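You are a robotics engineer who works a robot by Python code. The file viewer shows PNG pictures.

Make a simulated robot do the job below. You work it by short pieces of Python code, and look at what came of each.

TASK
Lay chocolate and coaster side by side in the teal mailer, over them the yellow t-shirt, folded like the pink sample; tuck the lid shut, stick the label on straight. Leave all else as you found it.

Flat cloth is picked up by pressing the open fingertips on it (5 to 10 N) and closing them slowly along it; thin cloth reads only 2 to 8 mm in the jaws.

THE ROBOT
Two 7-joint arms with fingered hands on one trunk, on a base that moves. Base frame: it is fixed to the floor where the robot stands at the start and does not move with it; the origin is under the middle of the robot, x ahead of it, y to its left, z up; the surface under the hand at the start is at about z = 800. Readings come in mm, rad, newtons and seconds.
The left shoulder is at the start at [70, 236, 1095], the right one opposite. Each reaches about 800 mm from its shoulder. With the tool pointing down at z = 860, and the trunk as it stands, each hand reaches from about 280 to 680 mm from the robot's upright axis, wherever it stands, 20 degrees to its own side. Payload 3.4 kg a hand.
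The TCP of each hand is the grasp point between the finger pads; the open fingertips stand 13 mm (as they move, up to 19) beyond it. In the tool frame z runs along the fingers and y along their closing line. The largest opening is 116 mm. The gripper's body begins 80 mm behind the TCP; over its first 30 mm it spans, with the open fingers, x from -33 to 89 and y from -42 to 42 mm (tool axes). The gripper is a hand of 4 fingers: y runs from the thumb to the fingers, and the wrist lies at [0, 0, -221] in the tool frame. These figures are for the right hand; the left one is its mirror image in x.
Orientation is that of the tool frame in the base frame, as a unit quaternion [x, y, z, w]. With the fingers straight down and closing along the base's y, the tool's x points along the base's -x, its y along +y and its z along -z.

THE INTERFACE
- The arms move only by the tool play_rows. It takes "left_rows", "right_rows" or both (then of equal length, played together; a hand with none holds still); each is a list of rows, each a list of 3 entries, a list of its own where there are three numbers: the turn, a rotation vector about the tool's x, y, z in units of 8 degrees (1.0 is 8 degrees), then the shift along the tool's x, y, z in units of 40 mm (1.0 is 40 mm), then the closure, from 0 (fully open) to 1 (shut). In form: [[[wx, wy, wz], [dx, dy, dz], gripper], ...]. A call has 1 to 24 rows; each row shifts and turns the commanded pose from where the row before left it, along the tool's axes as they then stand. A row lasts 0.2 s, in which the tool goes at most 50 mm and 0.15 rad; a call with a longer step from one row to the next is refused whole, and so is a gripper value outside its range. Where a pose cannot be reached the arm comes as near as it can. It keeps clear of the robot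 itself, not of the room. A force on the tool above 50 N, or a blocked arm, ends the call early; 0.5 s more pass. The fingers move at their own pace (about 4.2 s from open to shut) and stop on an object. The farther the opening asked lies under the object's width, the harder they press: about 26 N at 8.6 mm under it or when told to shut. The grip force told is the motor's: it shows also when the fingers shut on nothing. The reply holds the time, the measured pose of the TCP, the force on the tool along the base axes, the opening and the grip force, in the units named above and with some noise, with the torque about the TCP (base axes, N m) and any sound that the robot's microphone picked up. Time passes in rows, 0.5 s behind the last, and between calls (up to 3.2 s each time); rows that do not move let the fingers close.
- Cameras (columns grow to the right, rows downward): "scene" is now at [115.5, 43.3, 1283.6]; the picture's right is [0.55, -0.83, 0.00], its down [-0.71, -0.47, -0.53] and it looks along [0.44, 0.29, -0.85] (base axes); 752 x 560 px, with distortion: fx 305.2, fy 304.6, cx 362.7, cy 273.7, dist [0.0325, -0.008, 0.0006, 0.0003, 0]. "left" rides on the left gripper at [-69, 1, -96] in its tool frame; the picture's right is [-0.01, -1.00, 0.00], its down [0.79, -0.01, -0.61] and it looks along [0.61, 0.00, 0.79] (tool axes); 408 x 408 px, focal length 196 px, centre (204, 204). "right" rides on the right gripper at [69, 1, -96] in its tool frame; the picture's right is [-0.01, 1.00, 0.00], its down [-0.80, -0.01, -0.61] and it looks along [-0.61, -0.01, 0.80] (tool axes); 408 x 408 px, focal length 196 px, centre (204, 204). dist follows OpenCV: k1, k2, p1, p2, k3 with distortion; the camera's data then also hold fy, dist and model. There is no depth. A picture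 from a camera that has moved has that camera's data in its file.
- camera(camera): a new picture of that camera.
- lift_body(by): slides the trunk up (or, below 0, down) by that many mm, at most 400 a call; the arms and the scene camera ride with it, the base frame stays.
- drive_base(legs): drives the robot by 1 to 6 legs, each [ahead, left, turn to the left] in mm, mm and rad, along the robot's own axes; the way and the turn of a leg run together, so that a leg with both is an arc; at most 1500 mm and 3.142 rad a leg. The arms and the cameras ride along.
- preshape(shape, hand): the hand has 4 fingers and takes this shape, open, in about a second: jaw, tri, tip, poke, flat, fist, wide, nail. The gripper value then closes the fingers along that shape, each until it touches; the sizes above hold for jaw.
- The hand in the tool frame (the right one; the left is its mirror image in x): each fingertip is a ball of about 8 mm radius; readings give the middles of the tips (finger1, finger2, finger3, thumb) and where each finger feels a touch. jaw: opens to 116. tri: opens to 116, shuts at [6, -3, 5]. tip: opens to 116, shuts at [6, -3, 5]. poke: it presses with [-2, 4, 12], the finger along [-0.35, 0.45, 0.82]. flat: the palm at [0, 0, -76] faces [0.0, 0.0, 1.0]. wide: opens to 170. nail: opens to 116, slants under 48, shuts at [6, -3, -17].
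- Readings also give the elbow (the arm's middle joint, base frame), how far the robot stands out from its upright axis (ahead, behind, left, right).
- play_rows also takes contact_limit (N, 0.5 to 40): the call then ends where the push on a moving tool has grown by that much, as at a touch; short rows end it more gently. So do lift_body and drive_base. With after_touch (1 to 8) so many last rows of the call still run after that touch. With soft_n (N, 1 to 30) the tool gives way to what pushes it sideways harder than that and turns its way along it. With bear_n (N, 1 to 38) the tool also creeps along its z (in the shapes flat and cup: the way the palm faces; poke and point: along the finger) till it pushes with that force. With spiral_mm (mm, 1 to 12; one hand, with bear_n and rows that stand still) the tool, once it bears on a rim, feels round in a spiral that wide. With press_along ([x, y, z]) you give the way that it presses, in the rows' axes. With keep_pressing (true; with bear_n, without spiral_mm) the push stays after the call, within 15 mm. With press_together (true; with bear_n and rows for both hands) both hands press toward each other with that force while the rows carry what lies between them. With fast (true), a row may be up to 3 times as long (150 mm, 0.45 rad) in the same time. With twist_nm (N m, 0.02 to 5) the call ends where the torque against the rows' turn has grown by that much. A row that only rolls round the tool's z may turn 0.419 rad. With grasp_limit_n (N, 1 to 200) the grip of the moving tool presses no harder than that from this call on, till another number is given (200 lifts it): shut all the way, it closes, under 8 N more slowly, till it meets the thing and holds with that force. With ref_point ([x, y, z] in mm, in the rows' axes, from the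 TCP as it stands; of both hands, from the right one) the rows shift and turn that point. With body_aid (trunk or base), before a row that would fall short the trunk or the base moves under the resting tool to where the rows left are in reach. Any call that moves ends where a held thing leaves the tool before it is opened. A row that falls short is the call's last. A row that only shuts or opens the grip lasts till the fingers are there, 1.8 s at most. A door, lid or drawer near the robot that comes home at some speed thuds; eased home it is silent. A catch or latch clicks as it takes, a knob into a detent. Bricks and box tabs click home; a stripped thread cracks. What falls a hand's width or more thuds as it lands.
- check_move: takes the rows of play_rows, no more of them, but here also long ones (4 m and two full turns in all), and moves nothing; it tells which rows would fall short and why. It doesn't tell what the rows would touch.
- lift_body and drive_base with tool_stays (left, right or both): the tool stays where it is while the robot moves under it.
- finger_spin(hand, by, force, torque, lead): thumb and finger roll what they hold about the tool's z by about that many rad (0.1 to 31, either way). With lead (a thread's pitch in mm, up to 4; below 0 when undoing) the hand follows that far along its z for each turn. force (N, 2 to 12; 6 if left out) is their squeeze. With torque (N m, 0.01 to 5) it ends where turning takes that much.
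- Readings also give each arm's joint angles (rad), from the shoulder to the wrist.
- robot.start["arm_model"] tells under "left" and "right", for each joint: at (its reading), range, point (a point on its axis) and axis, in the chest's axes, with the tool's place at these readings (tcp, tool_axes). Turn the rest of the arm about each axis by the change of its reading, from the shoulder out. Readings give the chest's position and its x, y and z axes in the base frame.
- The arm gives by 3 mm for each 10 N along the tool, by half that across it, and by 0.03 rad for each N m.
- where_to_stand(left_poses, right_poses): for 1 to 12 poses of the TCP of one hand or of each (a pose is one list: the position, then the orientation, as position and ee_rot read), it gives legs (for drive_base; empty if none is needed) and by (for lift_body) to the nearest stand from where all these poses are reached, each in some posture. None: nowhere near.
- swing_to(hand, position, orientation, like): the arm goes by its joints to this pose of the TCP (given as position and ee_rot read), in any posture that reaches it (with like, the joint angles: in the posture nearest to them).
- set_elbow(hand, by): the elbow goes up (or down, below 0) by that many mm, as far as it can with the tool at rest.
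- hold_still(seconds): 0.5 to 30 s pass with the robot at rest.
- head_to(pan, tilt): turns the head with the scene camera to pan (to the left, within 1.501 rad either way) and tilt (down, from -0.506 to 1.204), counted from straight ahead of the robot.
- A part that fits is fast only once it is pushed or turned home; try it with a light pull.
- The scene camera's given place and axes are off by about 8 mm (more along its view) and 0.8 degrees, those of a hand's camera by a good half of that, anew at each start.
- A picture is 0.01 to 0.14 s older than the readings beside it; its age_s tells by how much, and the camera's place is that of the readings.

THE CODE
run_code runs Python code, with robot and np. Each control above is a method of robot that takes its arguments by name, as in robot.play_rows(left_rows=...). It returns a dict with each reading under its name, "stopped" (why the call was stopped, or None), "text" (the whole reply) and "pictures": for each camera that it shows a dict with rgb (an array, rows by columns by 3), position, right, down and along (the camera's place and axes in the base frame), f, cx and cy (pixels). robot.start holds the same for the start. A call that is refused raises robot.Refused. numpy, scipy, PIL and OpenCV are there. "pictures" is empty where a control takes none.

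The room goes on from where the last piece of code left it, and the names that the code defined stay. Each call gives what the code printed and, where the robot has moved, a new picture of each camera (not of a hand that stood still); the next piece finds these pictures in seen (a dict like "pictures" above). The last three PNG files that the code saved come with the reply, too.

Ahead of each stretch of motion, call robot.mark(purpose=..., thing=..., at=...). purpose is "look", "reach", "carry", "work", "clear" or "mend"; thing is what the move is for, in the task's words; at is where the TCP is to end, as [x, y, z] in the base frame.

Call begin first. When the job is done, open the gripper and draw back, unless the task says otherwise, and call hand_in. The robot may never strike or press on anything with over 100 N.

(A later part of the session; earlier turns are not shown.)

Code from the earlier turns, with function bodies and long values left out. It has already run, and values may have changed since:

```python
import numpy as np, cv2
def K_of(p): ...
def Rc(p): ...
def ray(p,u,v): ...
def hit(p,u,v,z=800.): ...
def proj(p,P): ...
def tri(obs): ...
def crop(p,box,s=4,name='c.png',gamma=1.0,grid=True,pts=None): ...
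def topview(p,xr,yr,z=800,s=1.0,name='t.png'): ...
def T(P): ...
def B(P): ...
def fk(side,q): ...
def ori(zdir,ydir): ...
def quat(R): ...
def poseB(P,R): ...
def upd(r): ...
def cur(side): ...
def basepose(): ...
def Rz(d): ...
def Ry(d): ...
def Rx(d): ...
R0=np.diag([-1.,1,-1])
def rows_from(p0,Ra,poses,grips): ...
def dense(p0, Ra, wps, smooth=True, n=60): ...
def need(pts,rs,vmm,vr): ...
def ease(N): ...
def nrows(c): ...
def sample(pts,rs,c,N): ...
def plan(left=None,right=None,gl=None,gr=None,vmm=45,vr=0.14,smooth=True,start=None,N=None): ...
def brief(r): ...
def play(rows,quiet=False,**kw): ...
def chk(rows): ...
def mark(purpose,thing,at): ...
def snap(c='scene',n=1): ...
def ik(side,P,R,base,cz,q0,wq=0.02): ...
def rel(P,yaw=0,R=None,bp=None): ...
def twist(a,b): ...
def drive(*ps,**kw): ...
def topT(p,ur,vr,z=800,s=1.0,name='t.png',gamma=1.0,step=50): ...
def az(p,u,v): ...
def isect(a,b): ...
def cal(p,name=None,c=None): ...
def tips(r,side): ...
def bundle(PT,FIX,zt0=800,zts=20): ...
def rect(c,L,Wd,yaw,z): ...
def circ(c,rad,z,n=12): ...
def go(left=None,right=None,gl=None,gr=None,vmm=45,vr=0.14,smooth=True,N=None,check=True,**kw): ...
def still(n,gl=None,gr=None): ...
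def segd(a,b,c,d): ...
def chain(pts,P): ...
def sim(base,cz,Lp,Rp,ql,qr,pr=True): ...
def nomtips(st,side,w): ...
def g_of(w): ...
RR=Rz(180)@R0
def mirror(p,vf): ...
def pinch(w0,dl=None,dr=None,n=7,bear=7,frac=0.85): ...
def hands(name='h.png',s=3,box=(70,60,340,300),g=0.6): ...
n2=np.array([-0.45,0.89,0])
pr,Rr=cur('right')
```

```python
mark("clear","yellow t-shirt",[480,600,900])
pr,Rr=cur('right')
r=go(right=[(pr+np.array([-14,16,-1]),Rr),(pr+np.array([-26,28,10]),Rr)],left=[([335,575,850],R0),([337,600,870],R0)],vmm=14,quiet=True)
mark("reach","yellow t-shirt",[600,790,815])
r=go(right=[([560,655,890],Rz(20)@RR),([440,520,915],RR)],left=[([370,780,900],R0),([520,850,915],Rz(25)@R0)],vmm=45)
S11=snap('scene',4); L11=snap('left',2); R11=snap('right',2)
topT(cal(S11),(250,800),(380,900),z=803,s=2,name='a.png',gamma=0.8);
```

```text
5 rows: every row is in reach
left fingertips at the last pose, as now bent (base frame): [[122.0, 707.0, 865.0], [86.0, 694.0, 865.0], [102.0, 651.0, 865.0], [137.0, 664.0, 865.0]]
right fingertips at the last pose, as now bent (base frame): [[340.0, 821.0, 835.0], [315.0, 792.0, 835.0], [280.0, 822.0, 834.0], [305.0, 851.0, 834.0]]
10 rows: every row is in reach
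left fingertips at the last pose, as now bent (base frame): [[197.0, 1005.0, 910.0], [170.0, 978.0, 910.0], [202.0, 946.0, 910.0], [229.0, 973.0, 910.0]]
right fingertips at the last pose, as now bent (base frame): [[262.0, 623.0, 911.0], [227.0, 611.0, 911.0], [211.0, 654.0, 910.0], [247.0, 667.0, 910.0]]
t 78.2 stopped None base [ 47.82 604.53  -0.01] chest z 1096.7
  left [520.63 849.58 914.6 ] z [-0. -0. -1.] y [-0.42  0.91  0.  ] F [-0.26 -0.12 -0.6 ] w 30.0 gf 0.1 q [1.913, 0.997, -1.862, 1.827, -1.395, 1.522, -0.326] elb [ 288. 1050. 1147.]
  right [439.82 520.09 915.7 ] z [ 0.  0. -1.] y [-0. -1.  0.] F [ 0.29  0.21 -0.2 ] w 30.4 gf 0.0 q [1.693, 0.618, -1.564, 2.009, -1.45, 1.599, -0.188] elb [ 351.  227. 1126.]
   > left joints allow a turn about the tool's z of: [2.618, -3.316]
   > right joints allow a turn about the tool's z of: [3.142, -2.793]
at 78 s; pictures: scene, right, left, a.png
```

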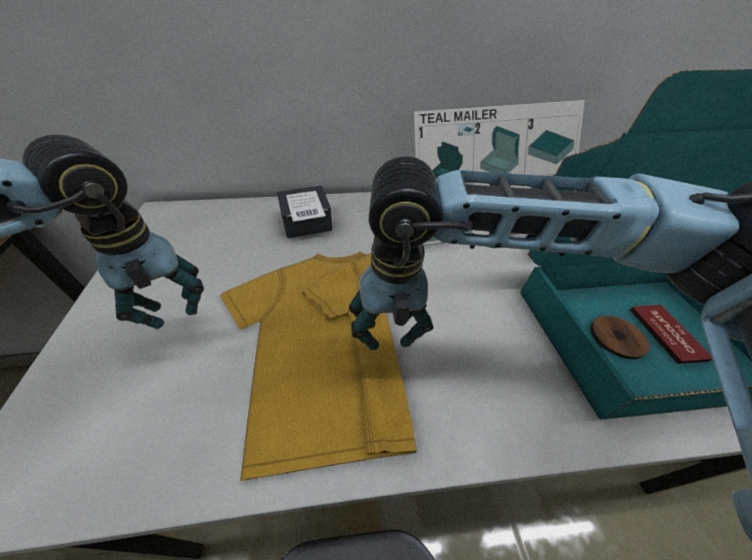

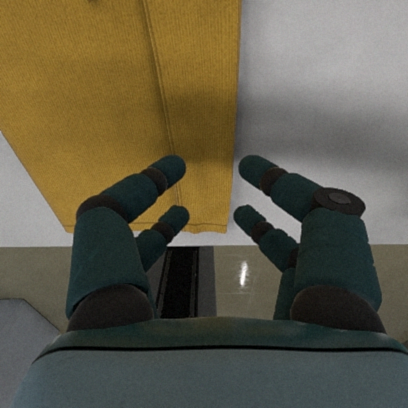

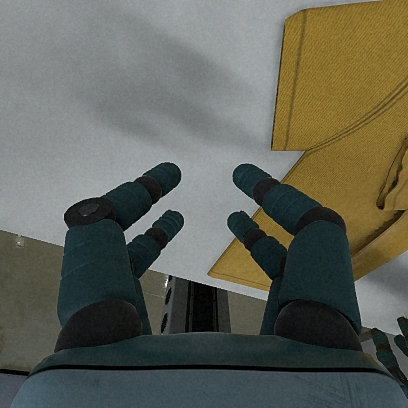

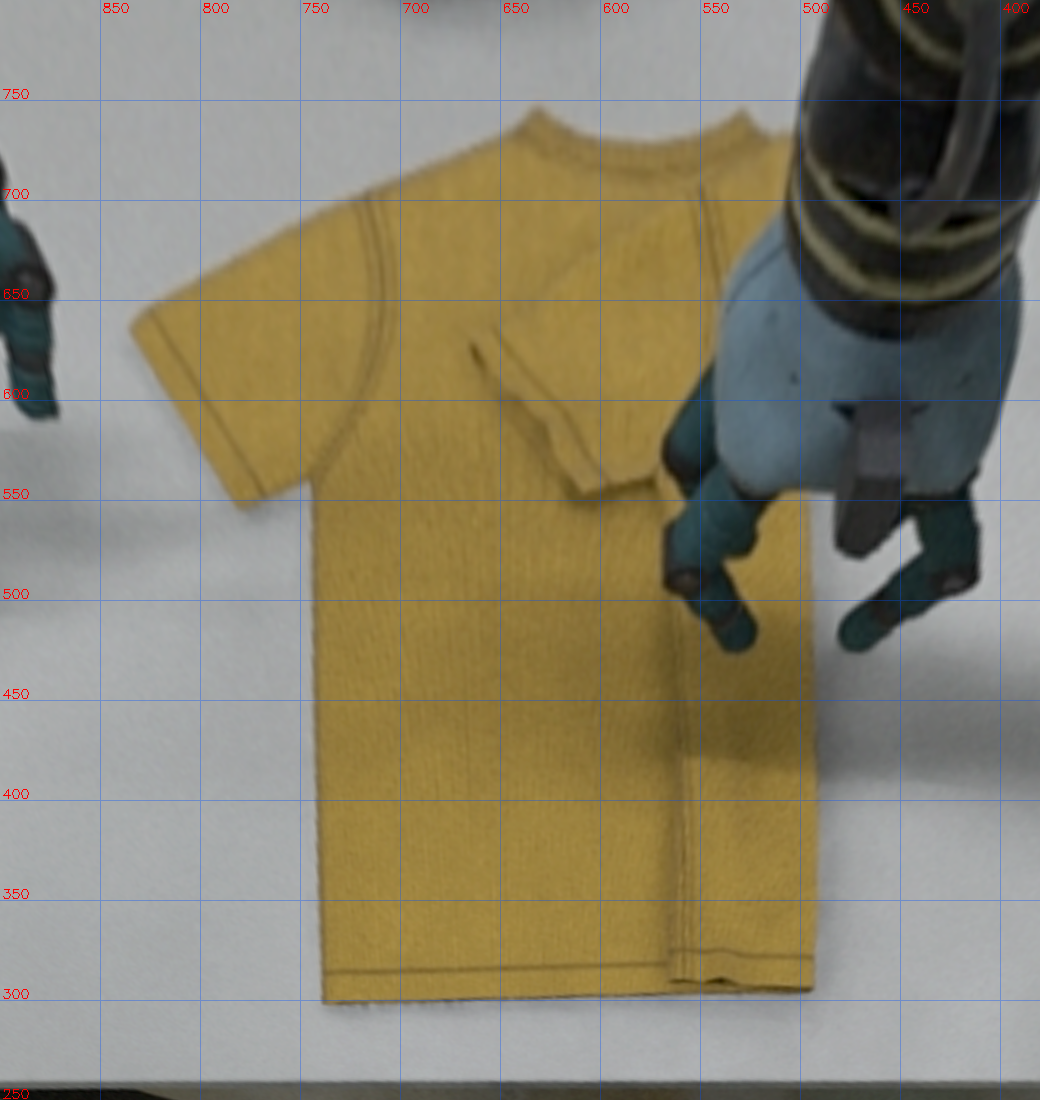

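```python
cuffA=np.array([546,781.]); cuffB=np.array([637,835.]); d=(cuffB-cuffA)/np.linalg.norm(cuffB-cuffA); nL=np.array([d[1],-d[0]]); yawL=np.degrees(np.arctan2(nL[0],-nL[1])); print(nL,yawL)
cL=(cuffA+cuffB)/2+10*d+23*nL
cR=np.array([331,738.5-17])
Rs=Rz(yawL)@R0
mark("reach","yellow t-shirt",[*cL,815])
r=go(left=[([590,805,880],Rs),([*cL,850],Rs),([*cL,817.5],Rs)],right=[([345,700,875],RR),([*cR,850],RR),([*cR,817.5],RR)],gl=g_of(30),gr=g_of(28),vmm=40,quiet=True)
r=play(still(6,g_of(30),g_of(28)),bear_n=7)
hands()
```

```text
[ 0.51 -0.86] 30.685173089595136
9 rows: every row is in reach
left fingertips at the last pose, as now bent (base frame): [[299.0, 983.0, 813.0], [275.0, 954.0, 813.0], [311.0, 925.0, 814.0], [335.0, 954.0, 814.0]]
right fingertips at the last pose, as now bent (base frame): [[91.0, 776.0, 813.0], [56.0, 763.0, 813.0], [40.0, 806.0, 812.0], [76.0, 819.0, 812.0]]
t 83.0 stopped None base [ 47.82 604.53  -0.01] chest z 1096.7
  left [611.99 792.93 815.6 ] z [ 0. -0. -1.] y [-0.51  0.86 -0.  ] F [-0.67  1.09  7.9 ] w 30.2 gf 0.0 q [1.644, 0.585, -1.874, 1.304, -1.442, 1.33, -0.33] elb [ 366.  963. 1106.]
  right [330.74 720.82 814.9 ] z [ 0. -0. -1.] y [ 0. -1.  0.] F [1.49 0.31 8.3 ] w 27.8 gf 0.0 q [1.541, -0.129, -1.733, 1.726, -1.627, 1.424, 0.278] elb [ 384.  425. 1084.]
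   > left_mean force: [-0.72, 0.52, 5.23]
   > right_mean force: [1.0, -0.01, 5.69]
   > left joints allow a turn about the tool's z of: [2.618, -3.316]
   > right joints allow a turn about the tool's z of: [2.967, -3.142]
at 83 s; pictures: scene, right, left, h.png
```

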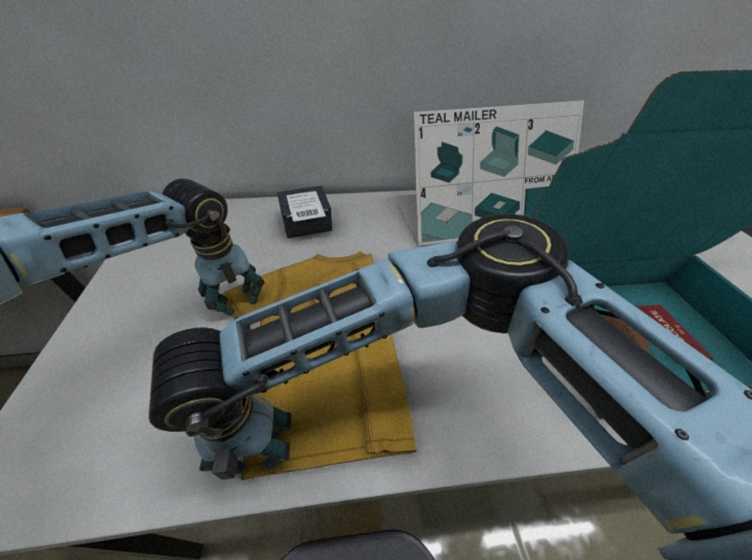

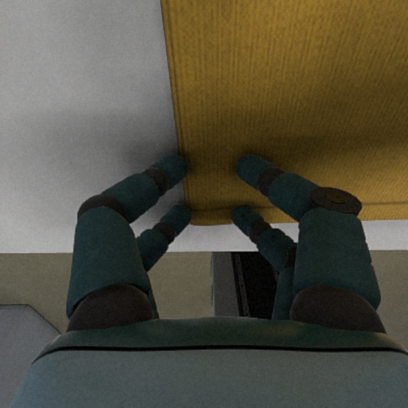

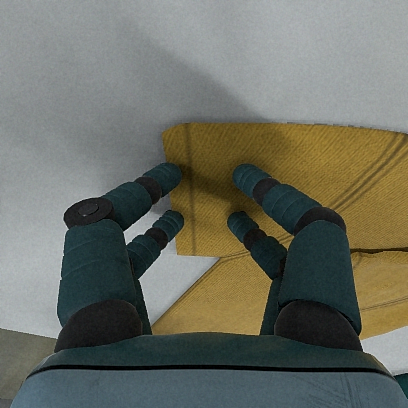

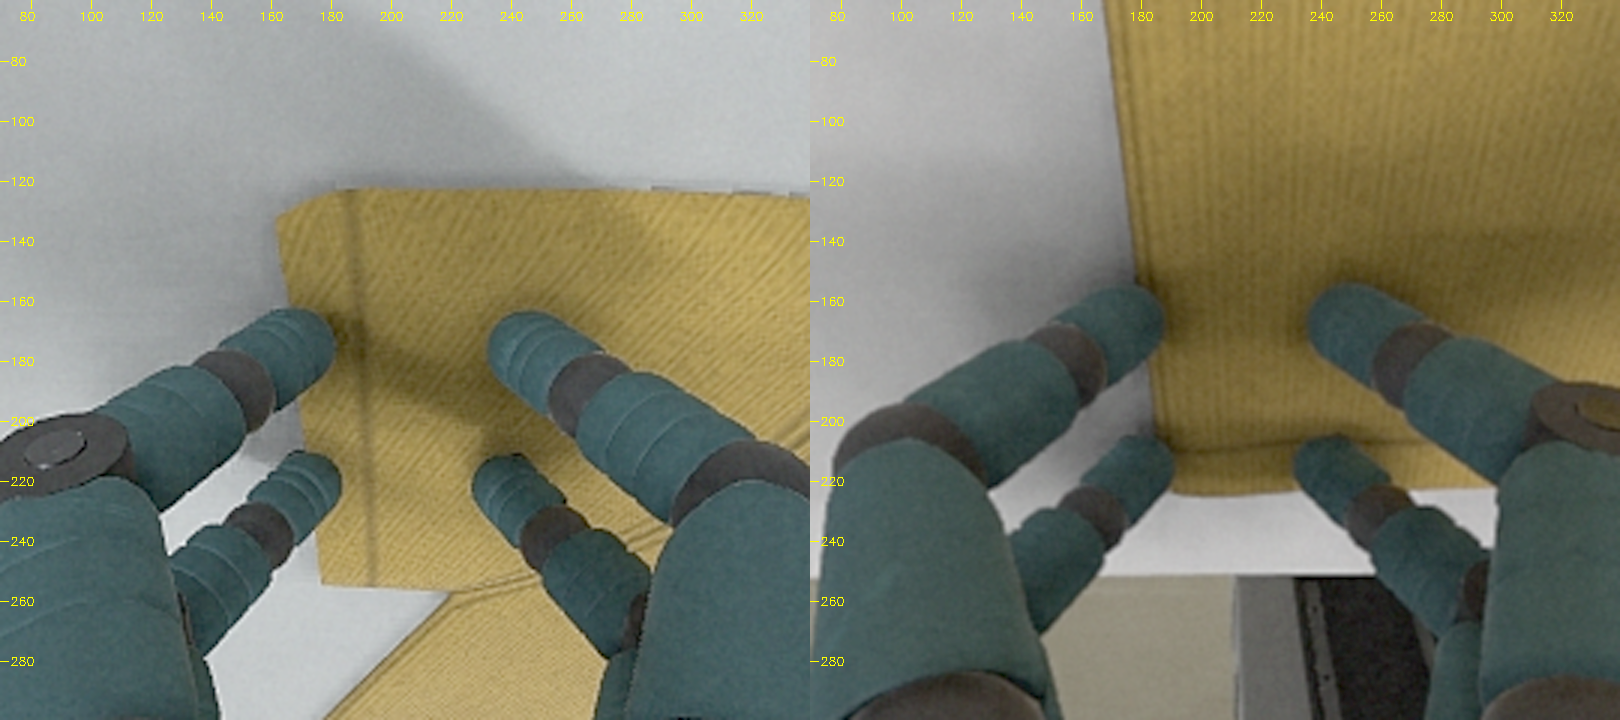

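```python
mark("work","yellow t-shirt",[*(cL+13*nL),813])
r=pinch(28,-1,+1)
hands()
S12=snap('scene',4)
topT(cal(S12),(250,800),(380,900),z=803,s=2,name='a.png',gamma=0.8);
```

```text
t 85.0 stopped None base [ 47.82 604.53  -0.01] chest z 1096.8
  left [617.09 783.53 812.4 ] z [ 0.   -0.01 -1.  ] y [-0.51  0.86 -0.01] F [-0.79  1.35  6.4 ] w 15.8 gf 26.3 q [1.628, 0.545, -1.869, 1.257, -1.436, 1.328, -0.337] elb [ 371.  953. 1103.]
  right [330.58 709.82 811.8 ] z [-0.  0. -1.] y [-0. -1. -0.] F [-0.29  2.13  7.2 ] w 16.1 gf 25.8 q [1.541, -0.084, -1.742, 1.775, -1.635, 1.41, 0.286] elb [ 386.  413. 1084.]
   > left_mean force: [-1.26, 1.14, 6.57]
   > right_mean force: [-0.92, 1.75, 7.25]
   > left joints allow a turn about the tool's z of: [2.618, -3.316]
   > right joints allow a turn about the tool's z of: [2.967, -3.142]
at 86 s; pictures: scene, right, left, h.png, a.png
```

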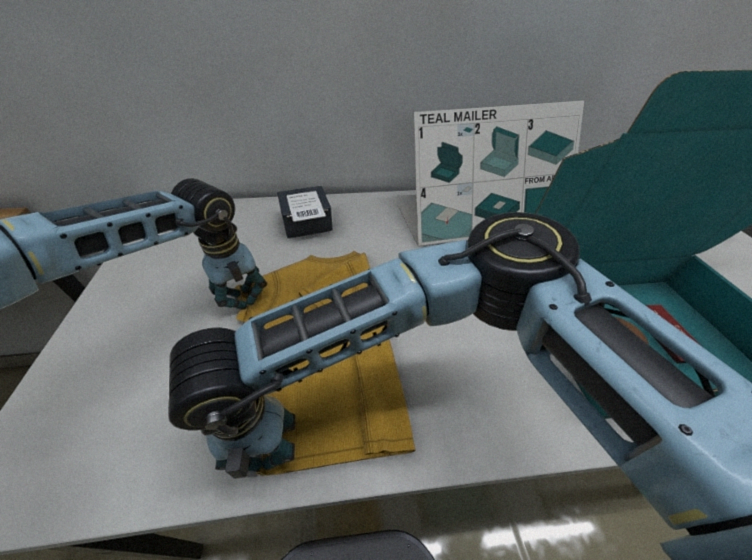

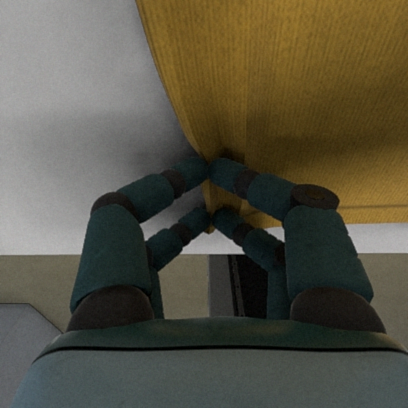

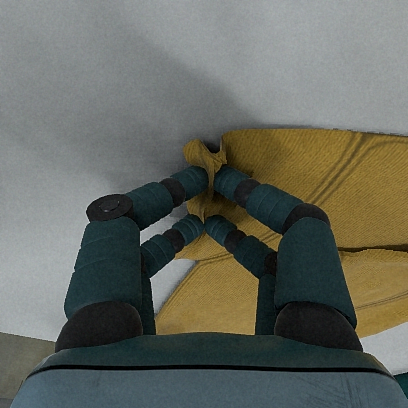

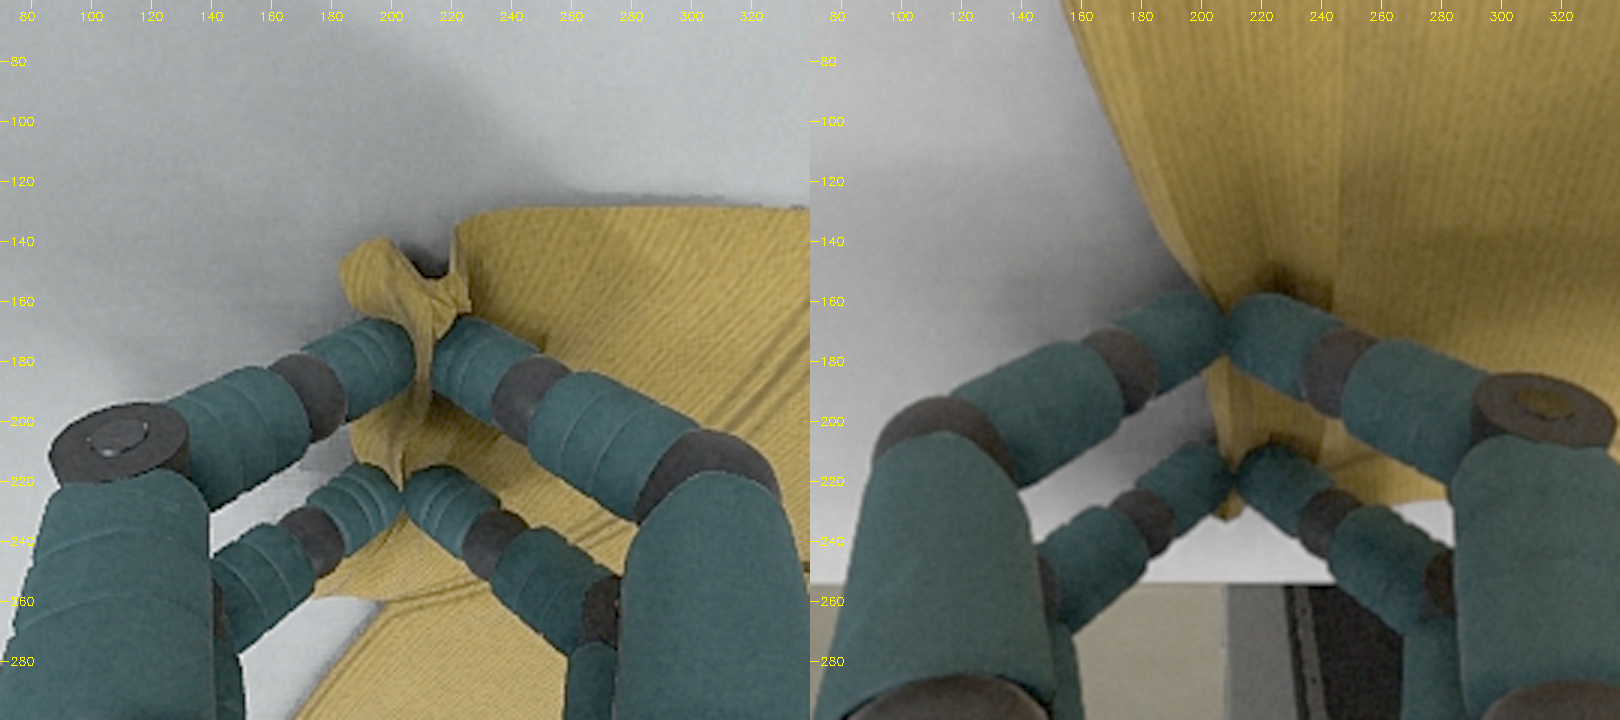

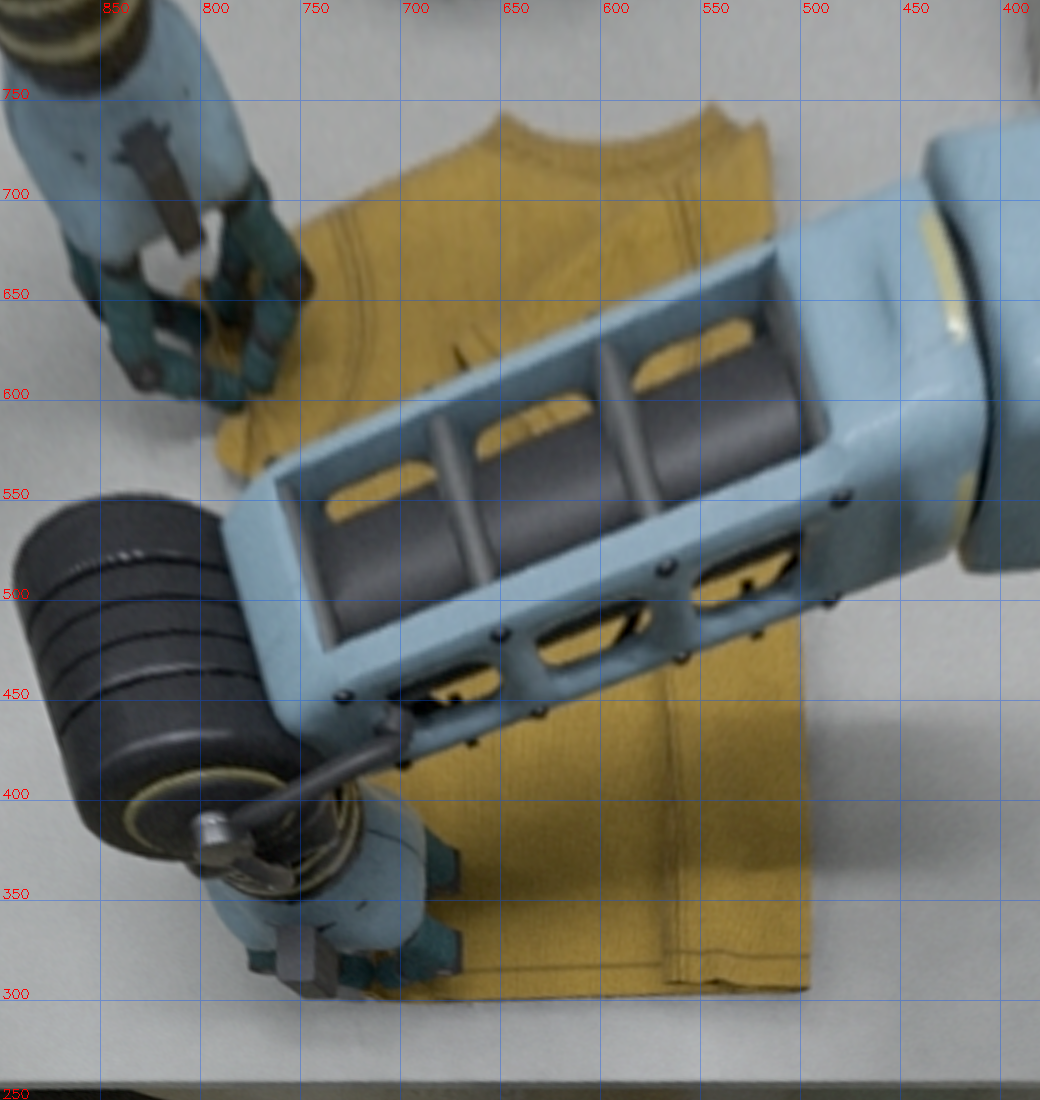

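```python
mark("work","yellow t-shirt",[626,612,824])
pl,Rl=cur('left'); pr,Rr=cur('right')
r=go(left=[([618,772,845],Rl),([620,732,878],Rz(17)@R0),([622,688,888],Rz(3)@R0),([624,642,870],Rz(-12)@R0),([626,614,828],Rz(-24)@R0)],
     right=[([331,708,832],RR),([331,693,849],RR),([332,672,856],Rz(2)@RR),([334,646,847],Rz(3)@RR),([335,631,826],Rz(4)@RR)],vmm=22,vr=0.1)
S13=snap('scene',3); L13=snap('left',2); R13=snap('right',2)
a=topT(cal(R13),(270,470),(500,760),z=804,s=3,name='b.png',gamma=0.7)
b=topT(cal(L13),(280,780),(420,820),z=804,s=2,name='c.png',gamma=0.7)
topT(cal(S13),(250,800),(380,900),z=803,s=2,name='a.png',gamma=0.8);
```

```text
14 rows: every row is in reach
left fingertips at the last pose, as now bent (base frame): [[400.0, 795.0, 824.0], [363.0, 801.0, 823.0], [361.0, 785.0, 823.0], [399.0, 779.0, 823.0]]
right fingertips at the last pose, as now bent (base frame): [[120.0, 710.0, 824.0], [87.0, 692.0, 823.0], [80.0, 707.0, 823.0], [114.0, 724.0, 823.0]]
t 89.1 stopped None base [ 47.82 604.53  -0.01] chest z 1096.7
  left [627.91 612.49 824.2 ] z [-0.  0. -1.] y [0.4  0.92 0.  ] F [-0.05  0.44  0.1 ] w 13.7 gf 25.8 q [1.564, 0.003, -1.775, 0.799, -1.436, 1.421, -1.185] elb [ 395.  807. 1089.]
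  right [335.29 629.28 824.3 ] z [-0. -0. -1.] y [ 0.07 -1.    0.  ] F [-0.22 -0.03  0.7 ] w 15.7 gf 26.0 q [1.578, 0.206, -1.738, 2.065, -1.644, 1.422, 0.215] elb [ 389.  333. 1094.]
   > left joints allow a turn about the tool's z of: [1.745, -4.189]
   > right joints allow a turn about the tool's z of: [2.793, -3.142]
at 89 s; pictures: scene, right, left, b.png, c.png, a.png
```

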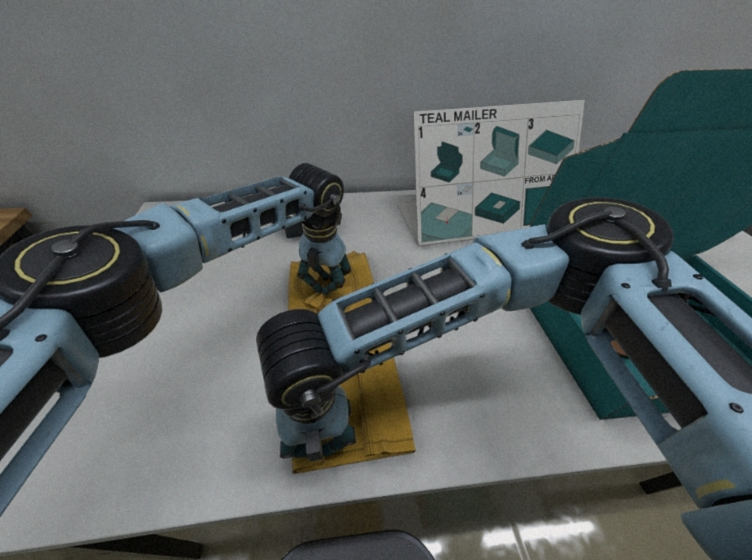

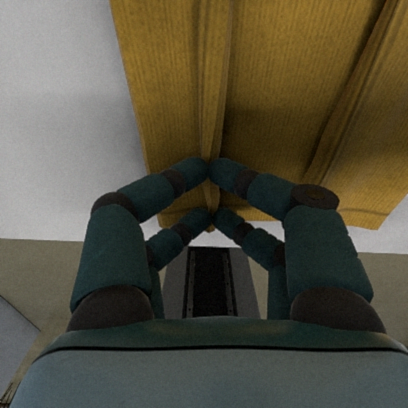

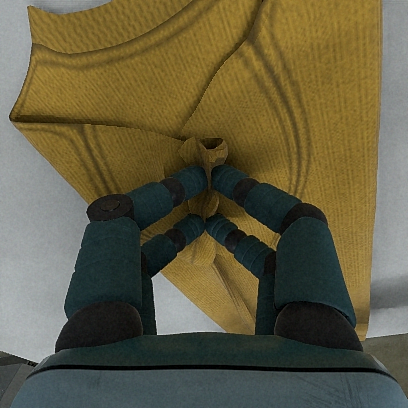

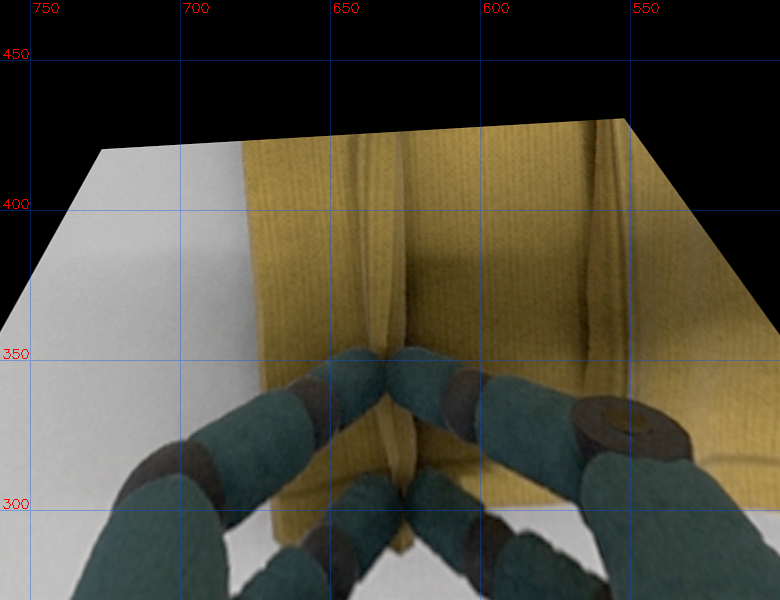

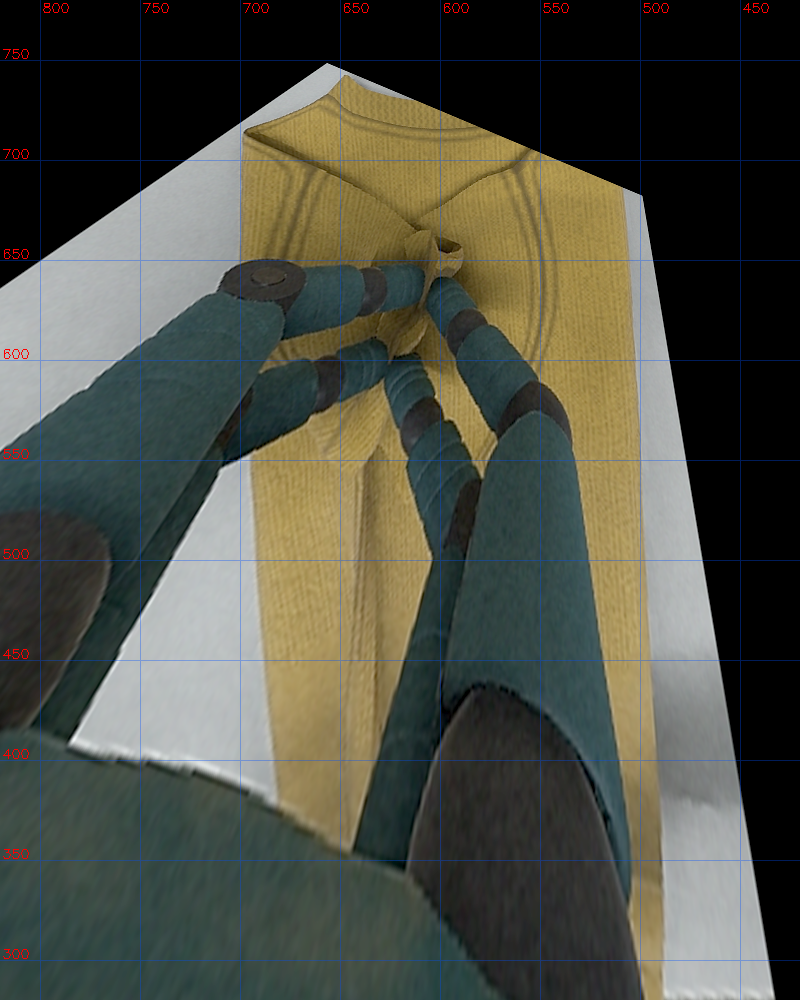

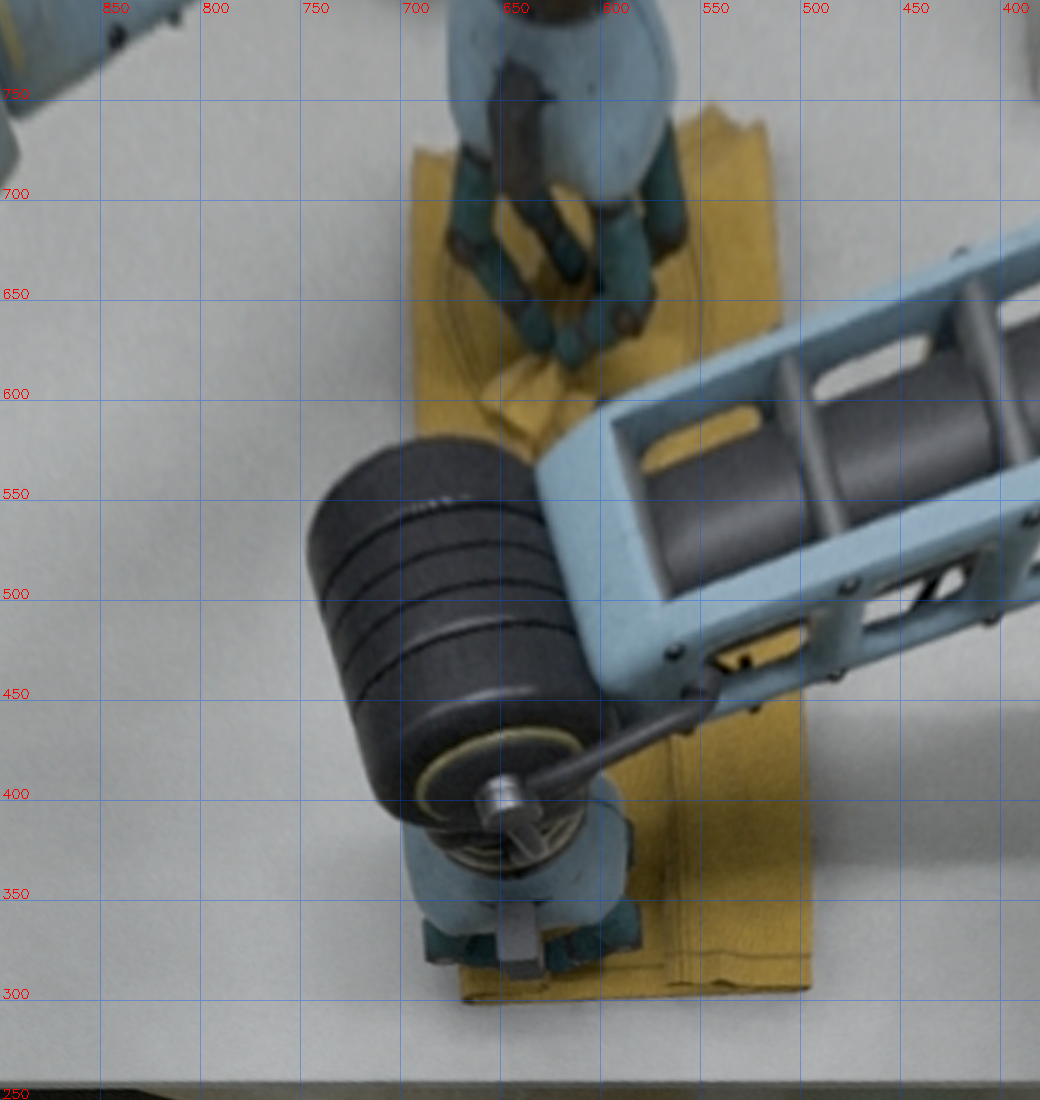

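```python
mark("work","yellow t-shirt",[600,545,832])
pl,Rl=cur('left'); pr,Rr=cur('right'); n3=np.array([-0.42,-0.91,0])
r=go(left=[(pl+13*n3,Rl)],right=[(pr+[0,-13,-1],Rr)],gl=[g_of(6),g_of(30)],gr=[g_of(6),g_of(30)],N=6,check=False,quiet=True)
hands('h0.png',box=(60,0,330,300))
pl,Rl=cur('left'); pr,Rr=cur('right')
r=go(left=[(pl+15*n3+[0,0,-1],Rl),(pl+40*n3+[0,0,1],Rl),(pl+58*n3+[0,0,6],Rl)],right=[(pr+[0,-15,2],Rr),(pr+[0,-28,8],Rr)],vmm=9)
hands(box=(60,0,330,300))
```

```text
9 rows: every row is in reach
left fingertips at the last pose, as now bent (base frame): [[395.0, 741.0, 825.0], [357.0, 745.0, 825.0], [354.0, 698.0, 825.0], [392.0, 695.0, 826.0]]
right fingertips at the last pose, as now bent (base frame): [[141.0, 655.0, 827.0], [106.0, 640.0, 826.0], [88.0, 682.0, 826.0], [122.0, 697.0, 826.0]]
t 94.2 stopped None base [ 47.82 604.53  -0.01] chest z 1096.7
  left [597.18 548.   830.1 ] z [-0.  0. -1.] y [0.4  0.92 0.  ] F [ 0.02  0.63 -0.3 ] w 30.4 gf 0.0 q [1.569, -0.136, -1.765, 0.773, -1.436, 1.435, -1.07] elb [ 387.  769. 1091.]
  right [335.75 588.9  831.3 ] z [-0.  0. -1.] y [ 0.07 -1.   -0.  ] F [ 0.1   0.28 -0.2 ] w 29.8 gf 0.1 q [1.6, 0.36, -1.742, 2.192, -1.641, 1.426, 0.185] elb [ 380.  292. 1100.]
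   > left joints allow a turn about the tool's z of: [1.92, -4.014]
   > right joints allow a turn about the tool's z of: [2.793, -3.142]
at 94 s; pictures: scene, right, left, h0.png, h.png
```

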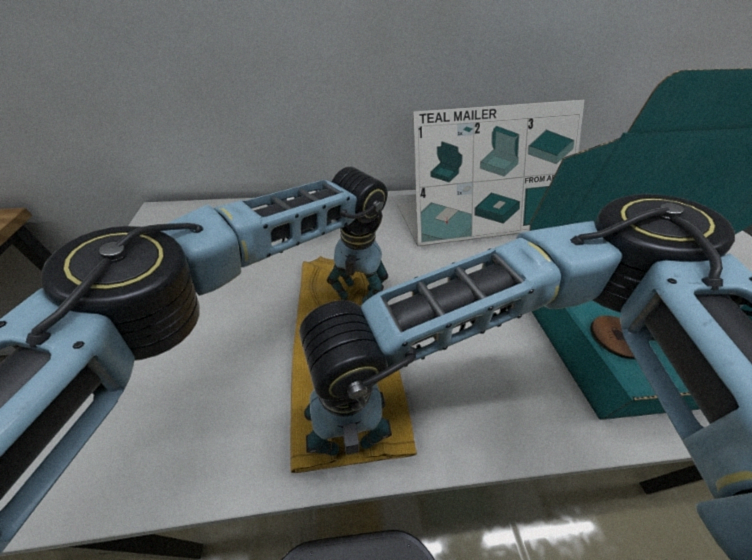

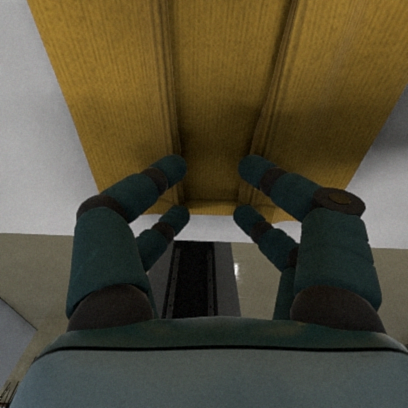

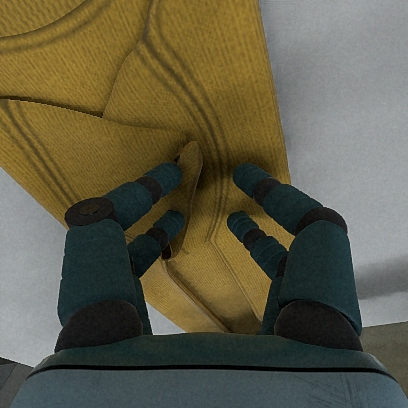

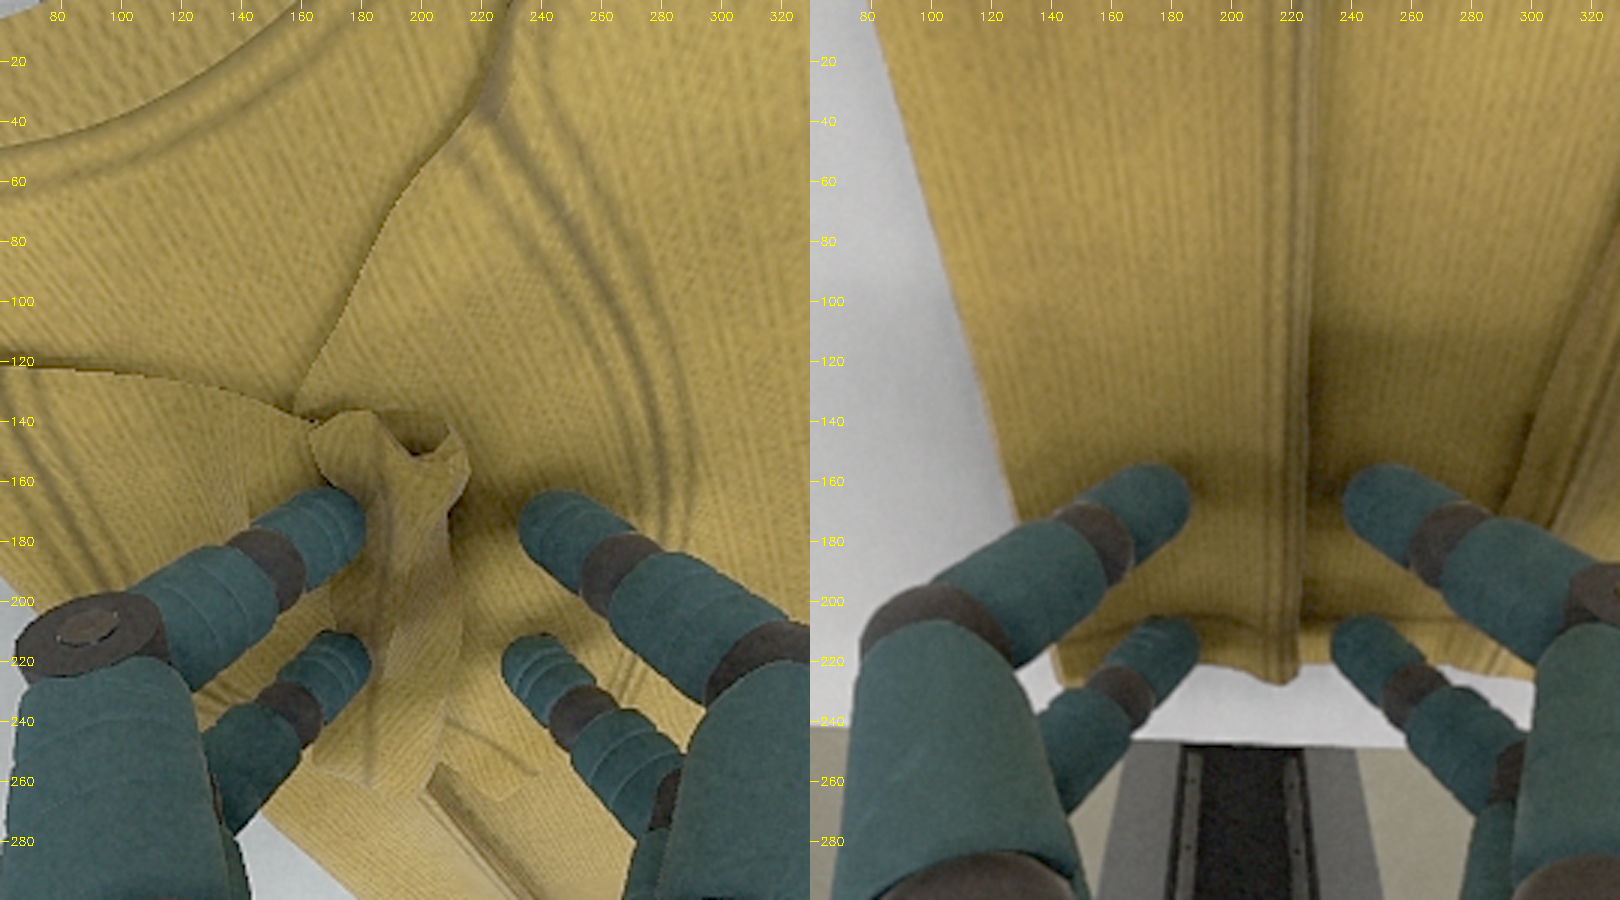

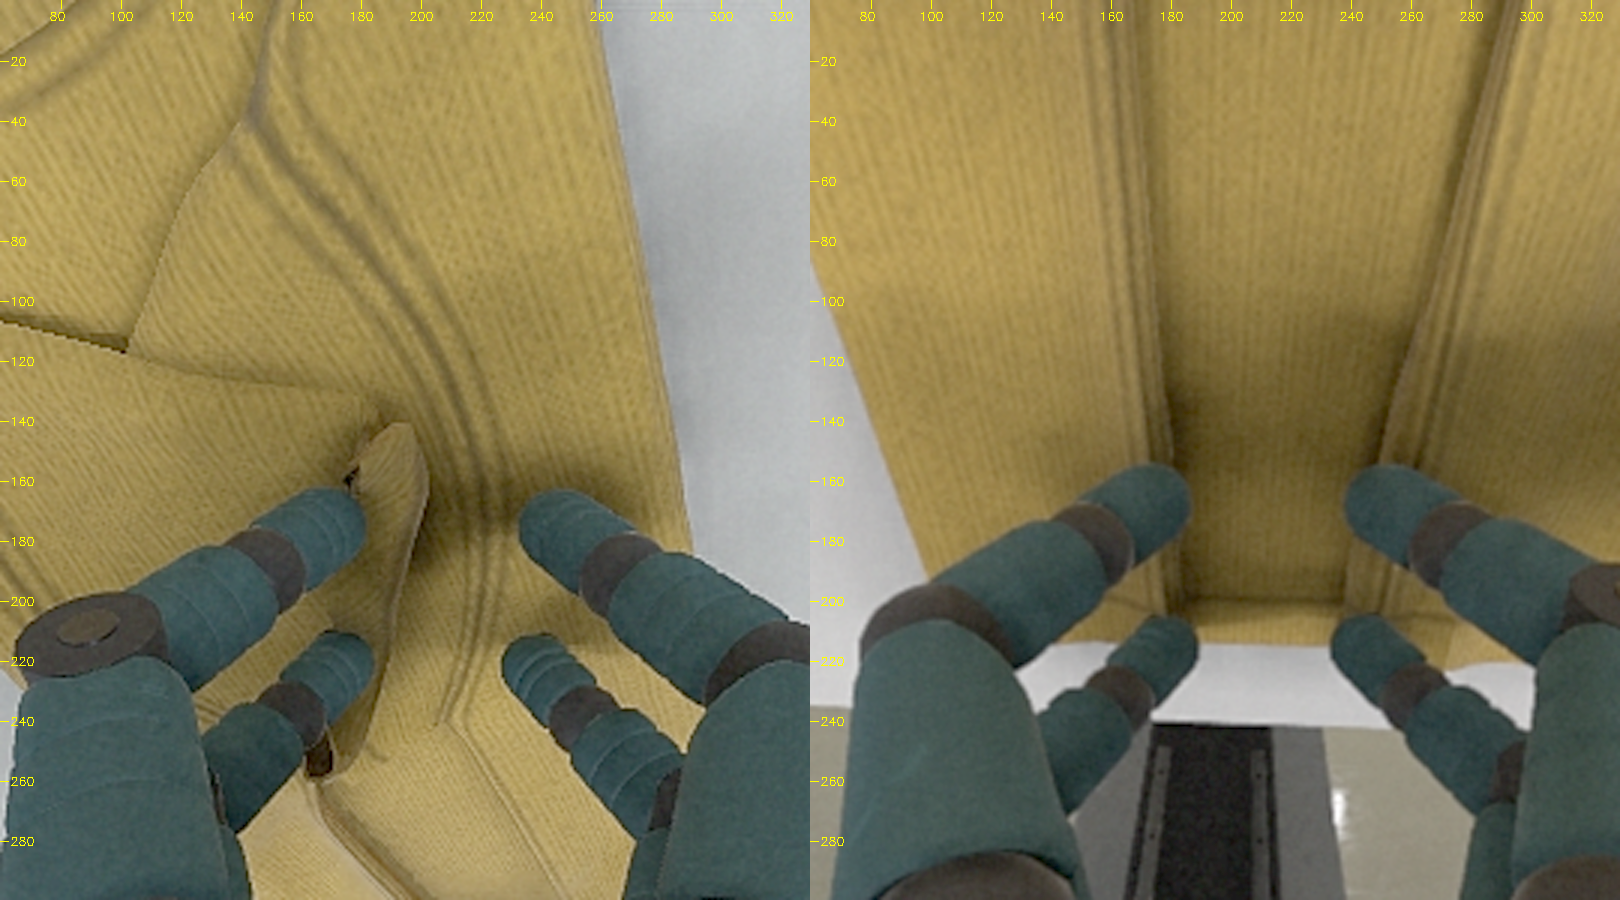

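```python
S14=snap('scene',4); L14=snap('left',3)
b=topT(cal(L14),(280,780),(420,820),z=806,s=2,name='c.png',gamma=0.7)
topT(cal(S14),(250,800),(380,900),z=803,s=2,name='a.png',gamma=0.8);
crop(L14,(0,0,330,340),4,'b.png',0.7);
```

```text
at 94 s; pictures: c.png, a.png, b.png
```

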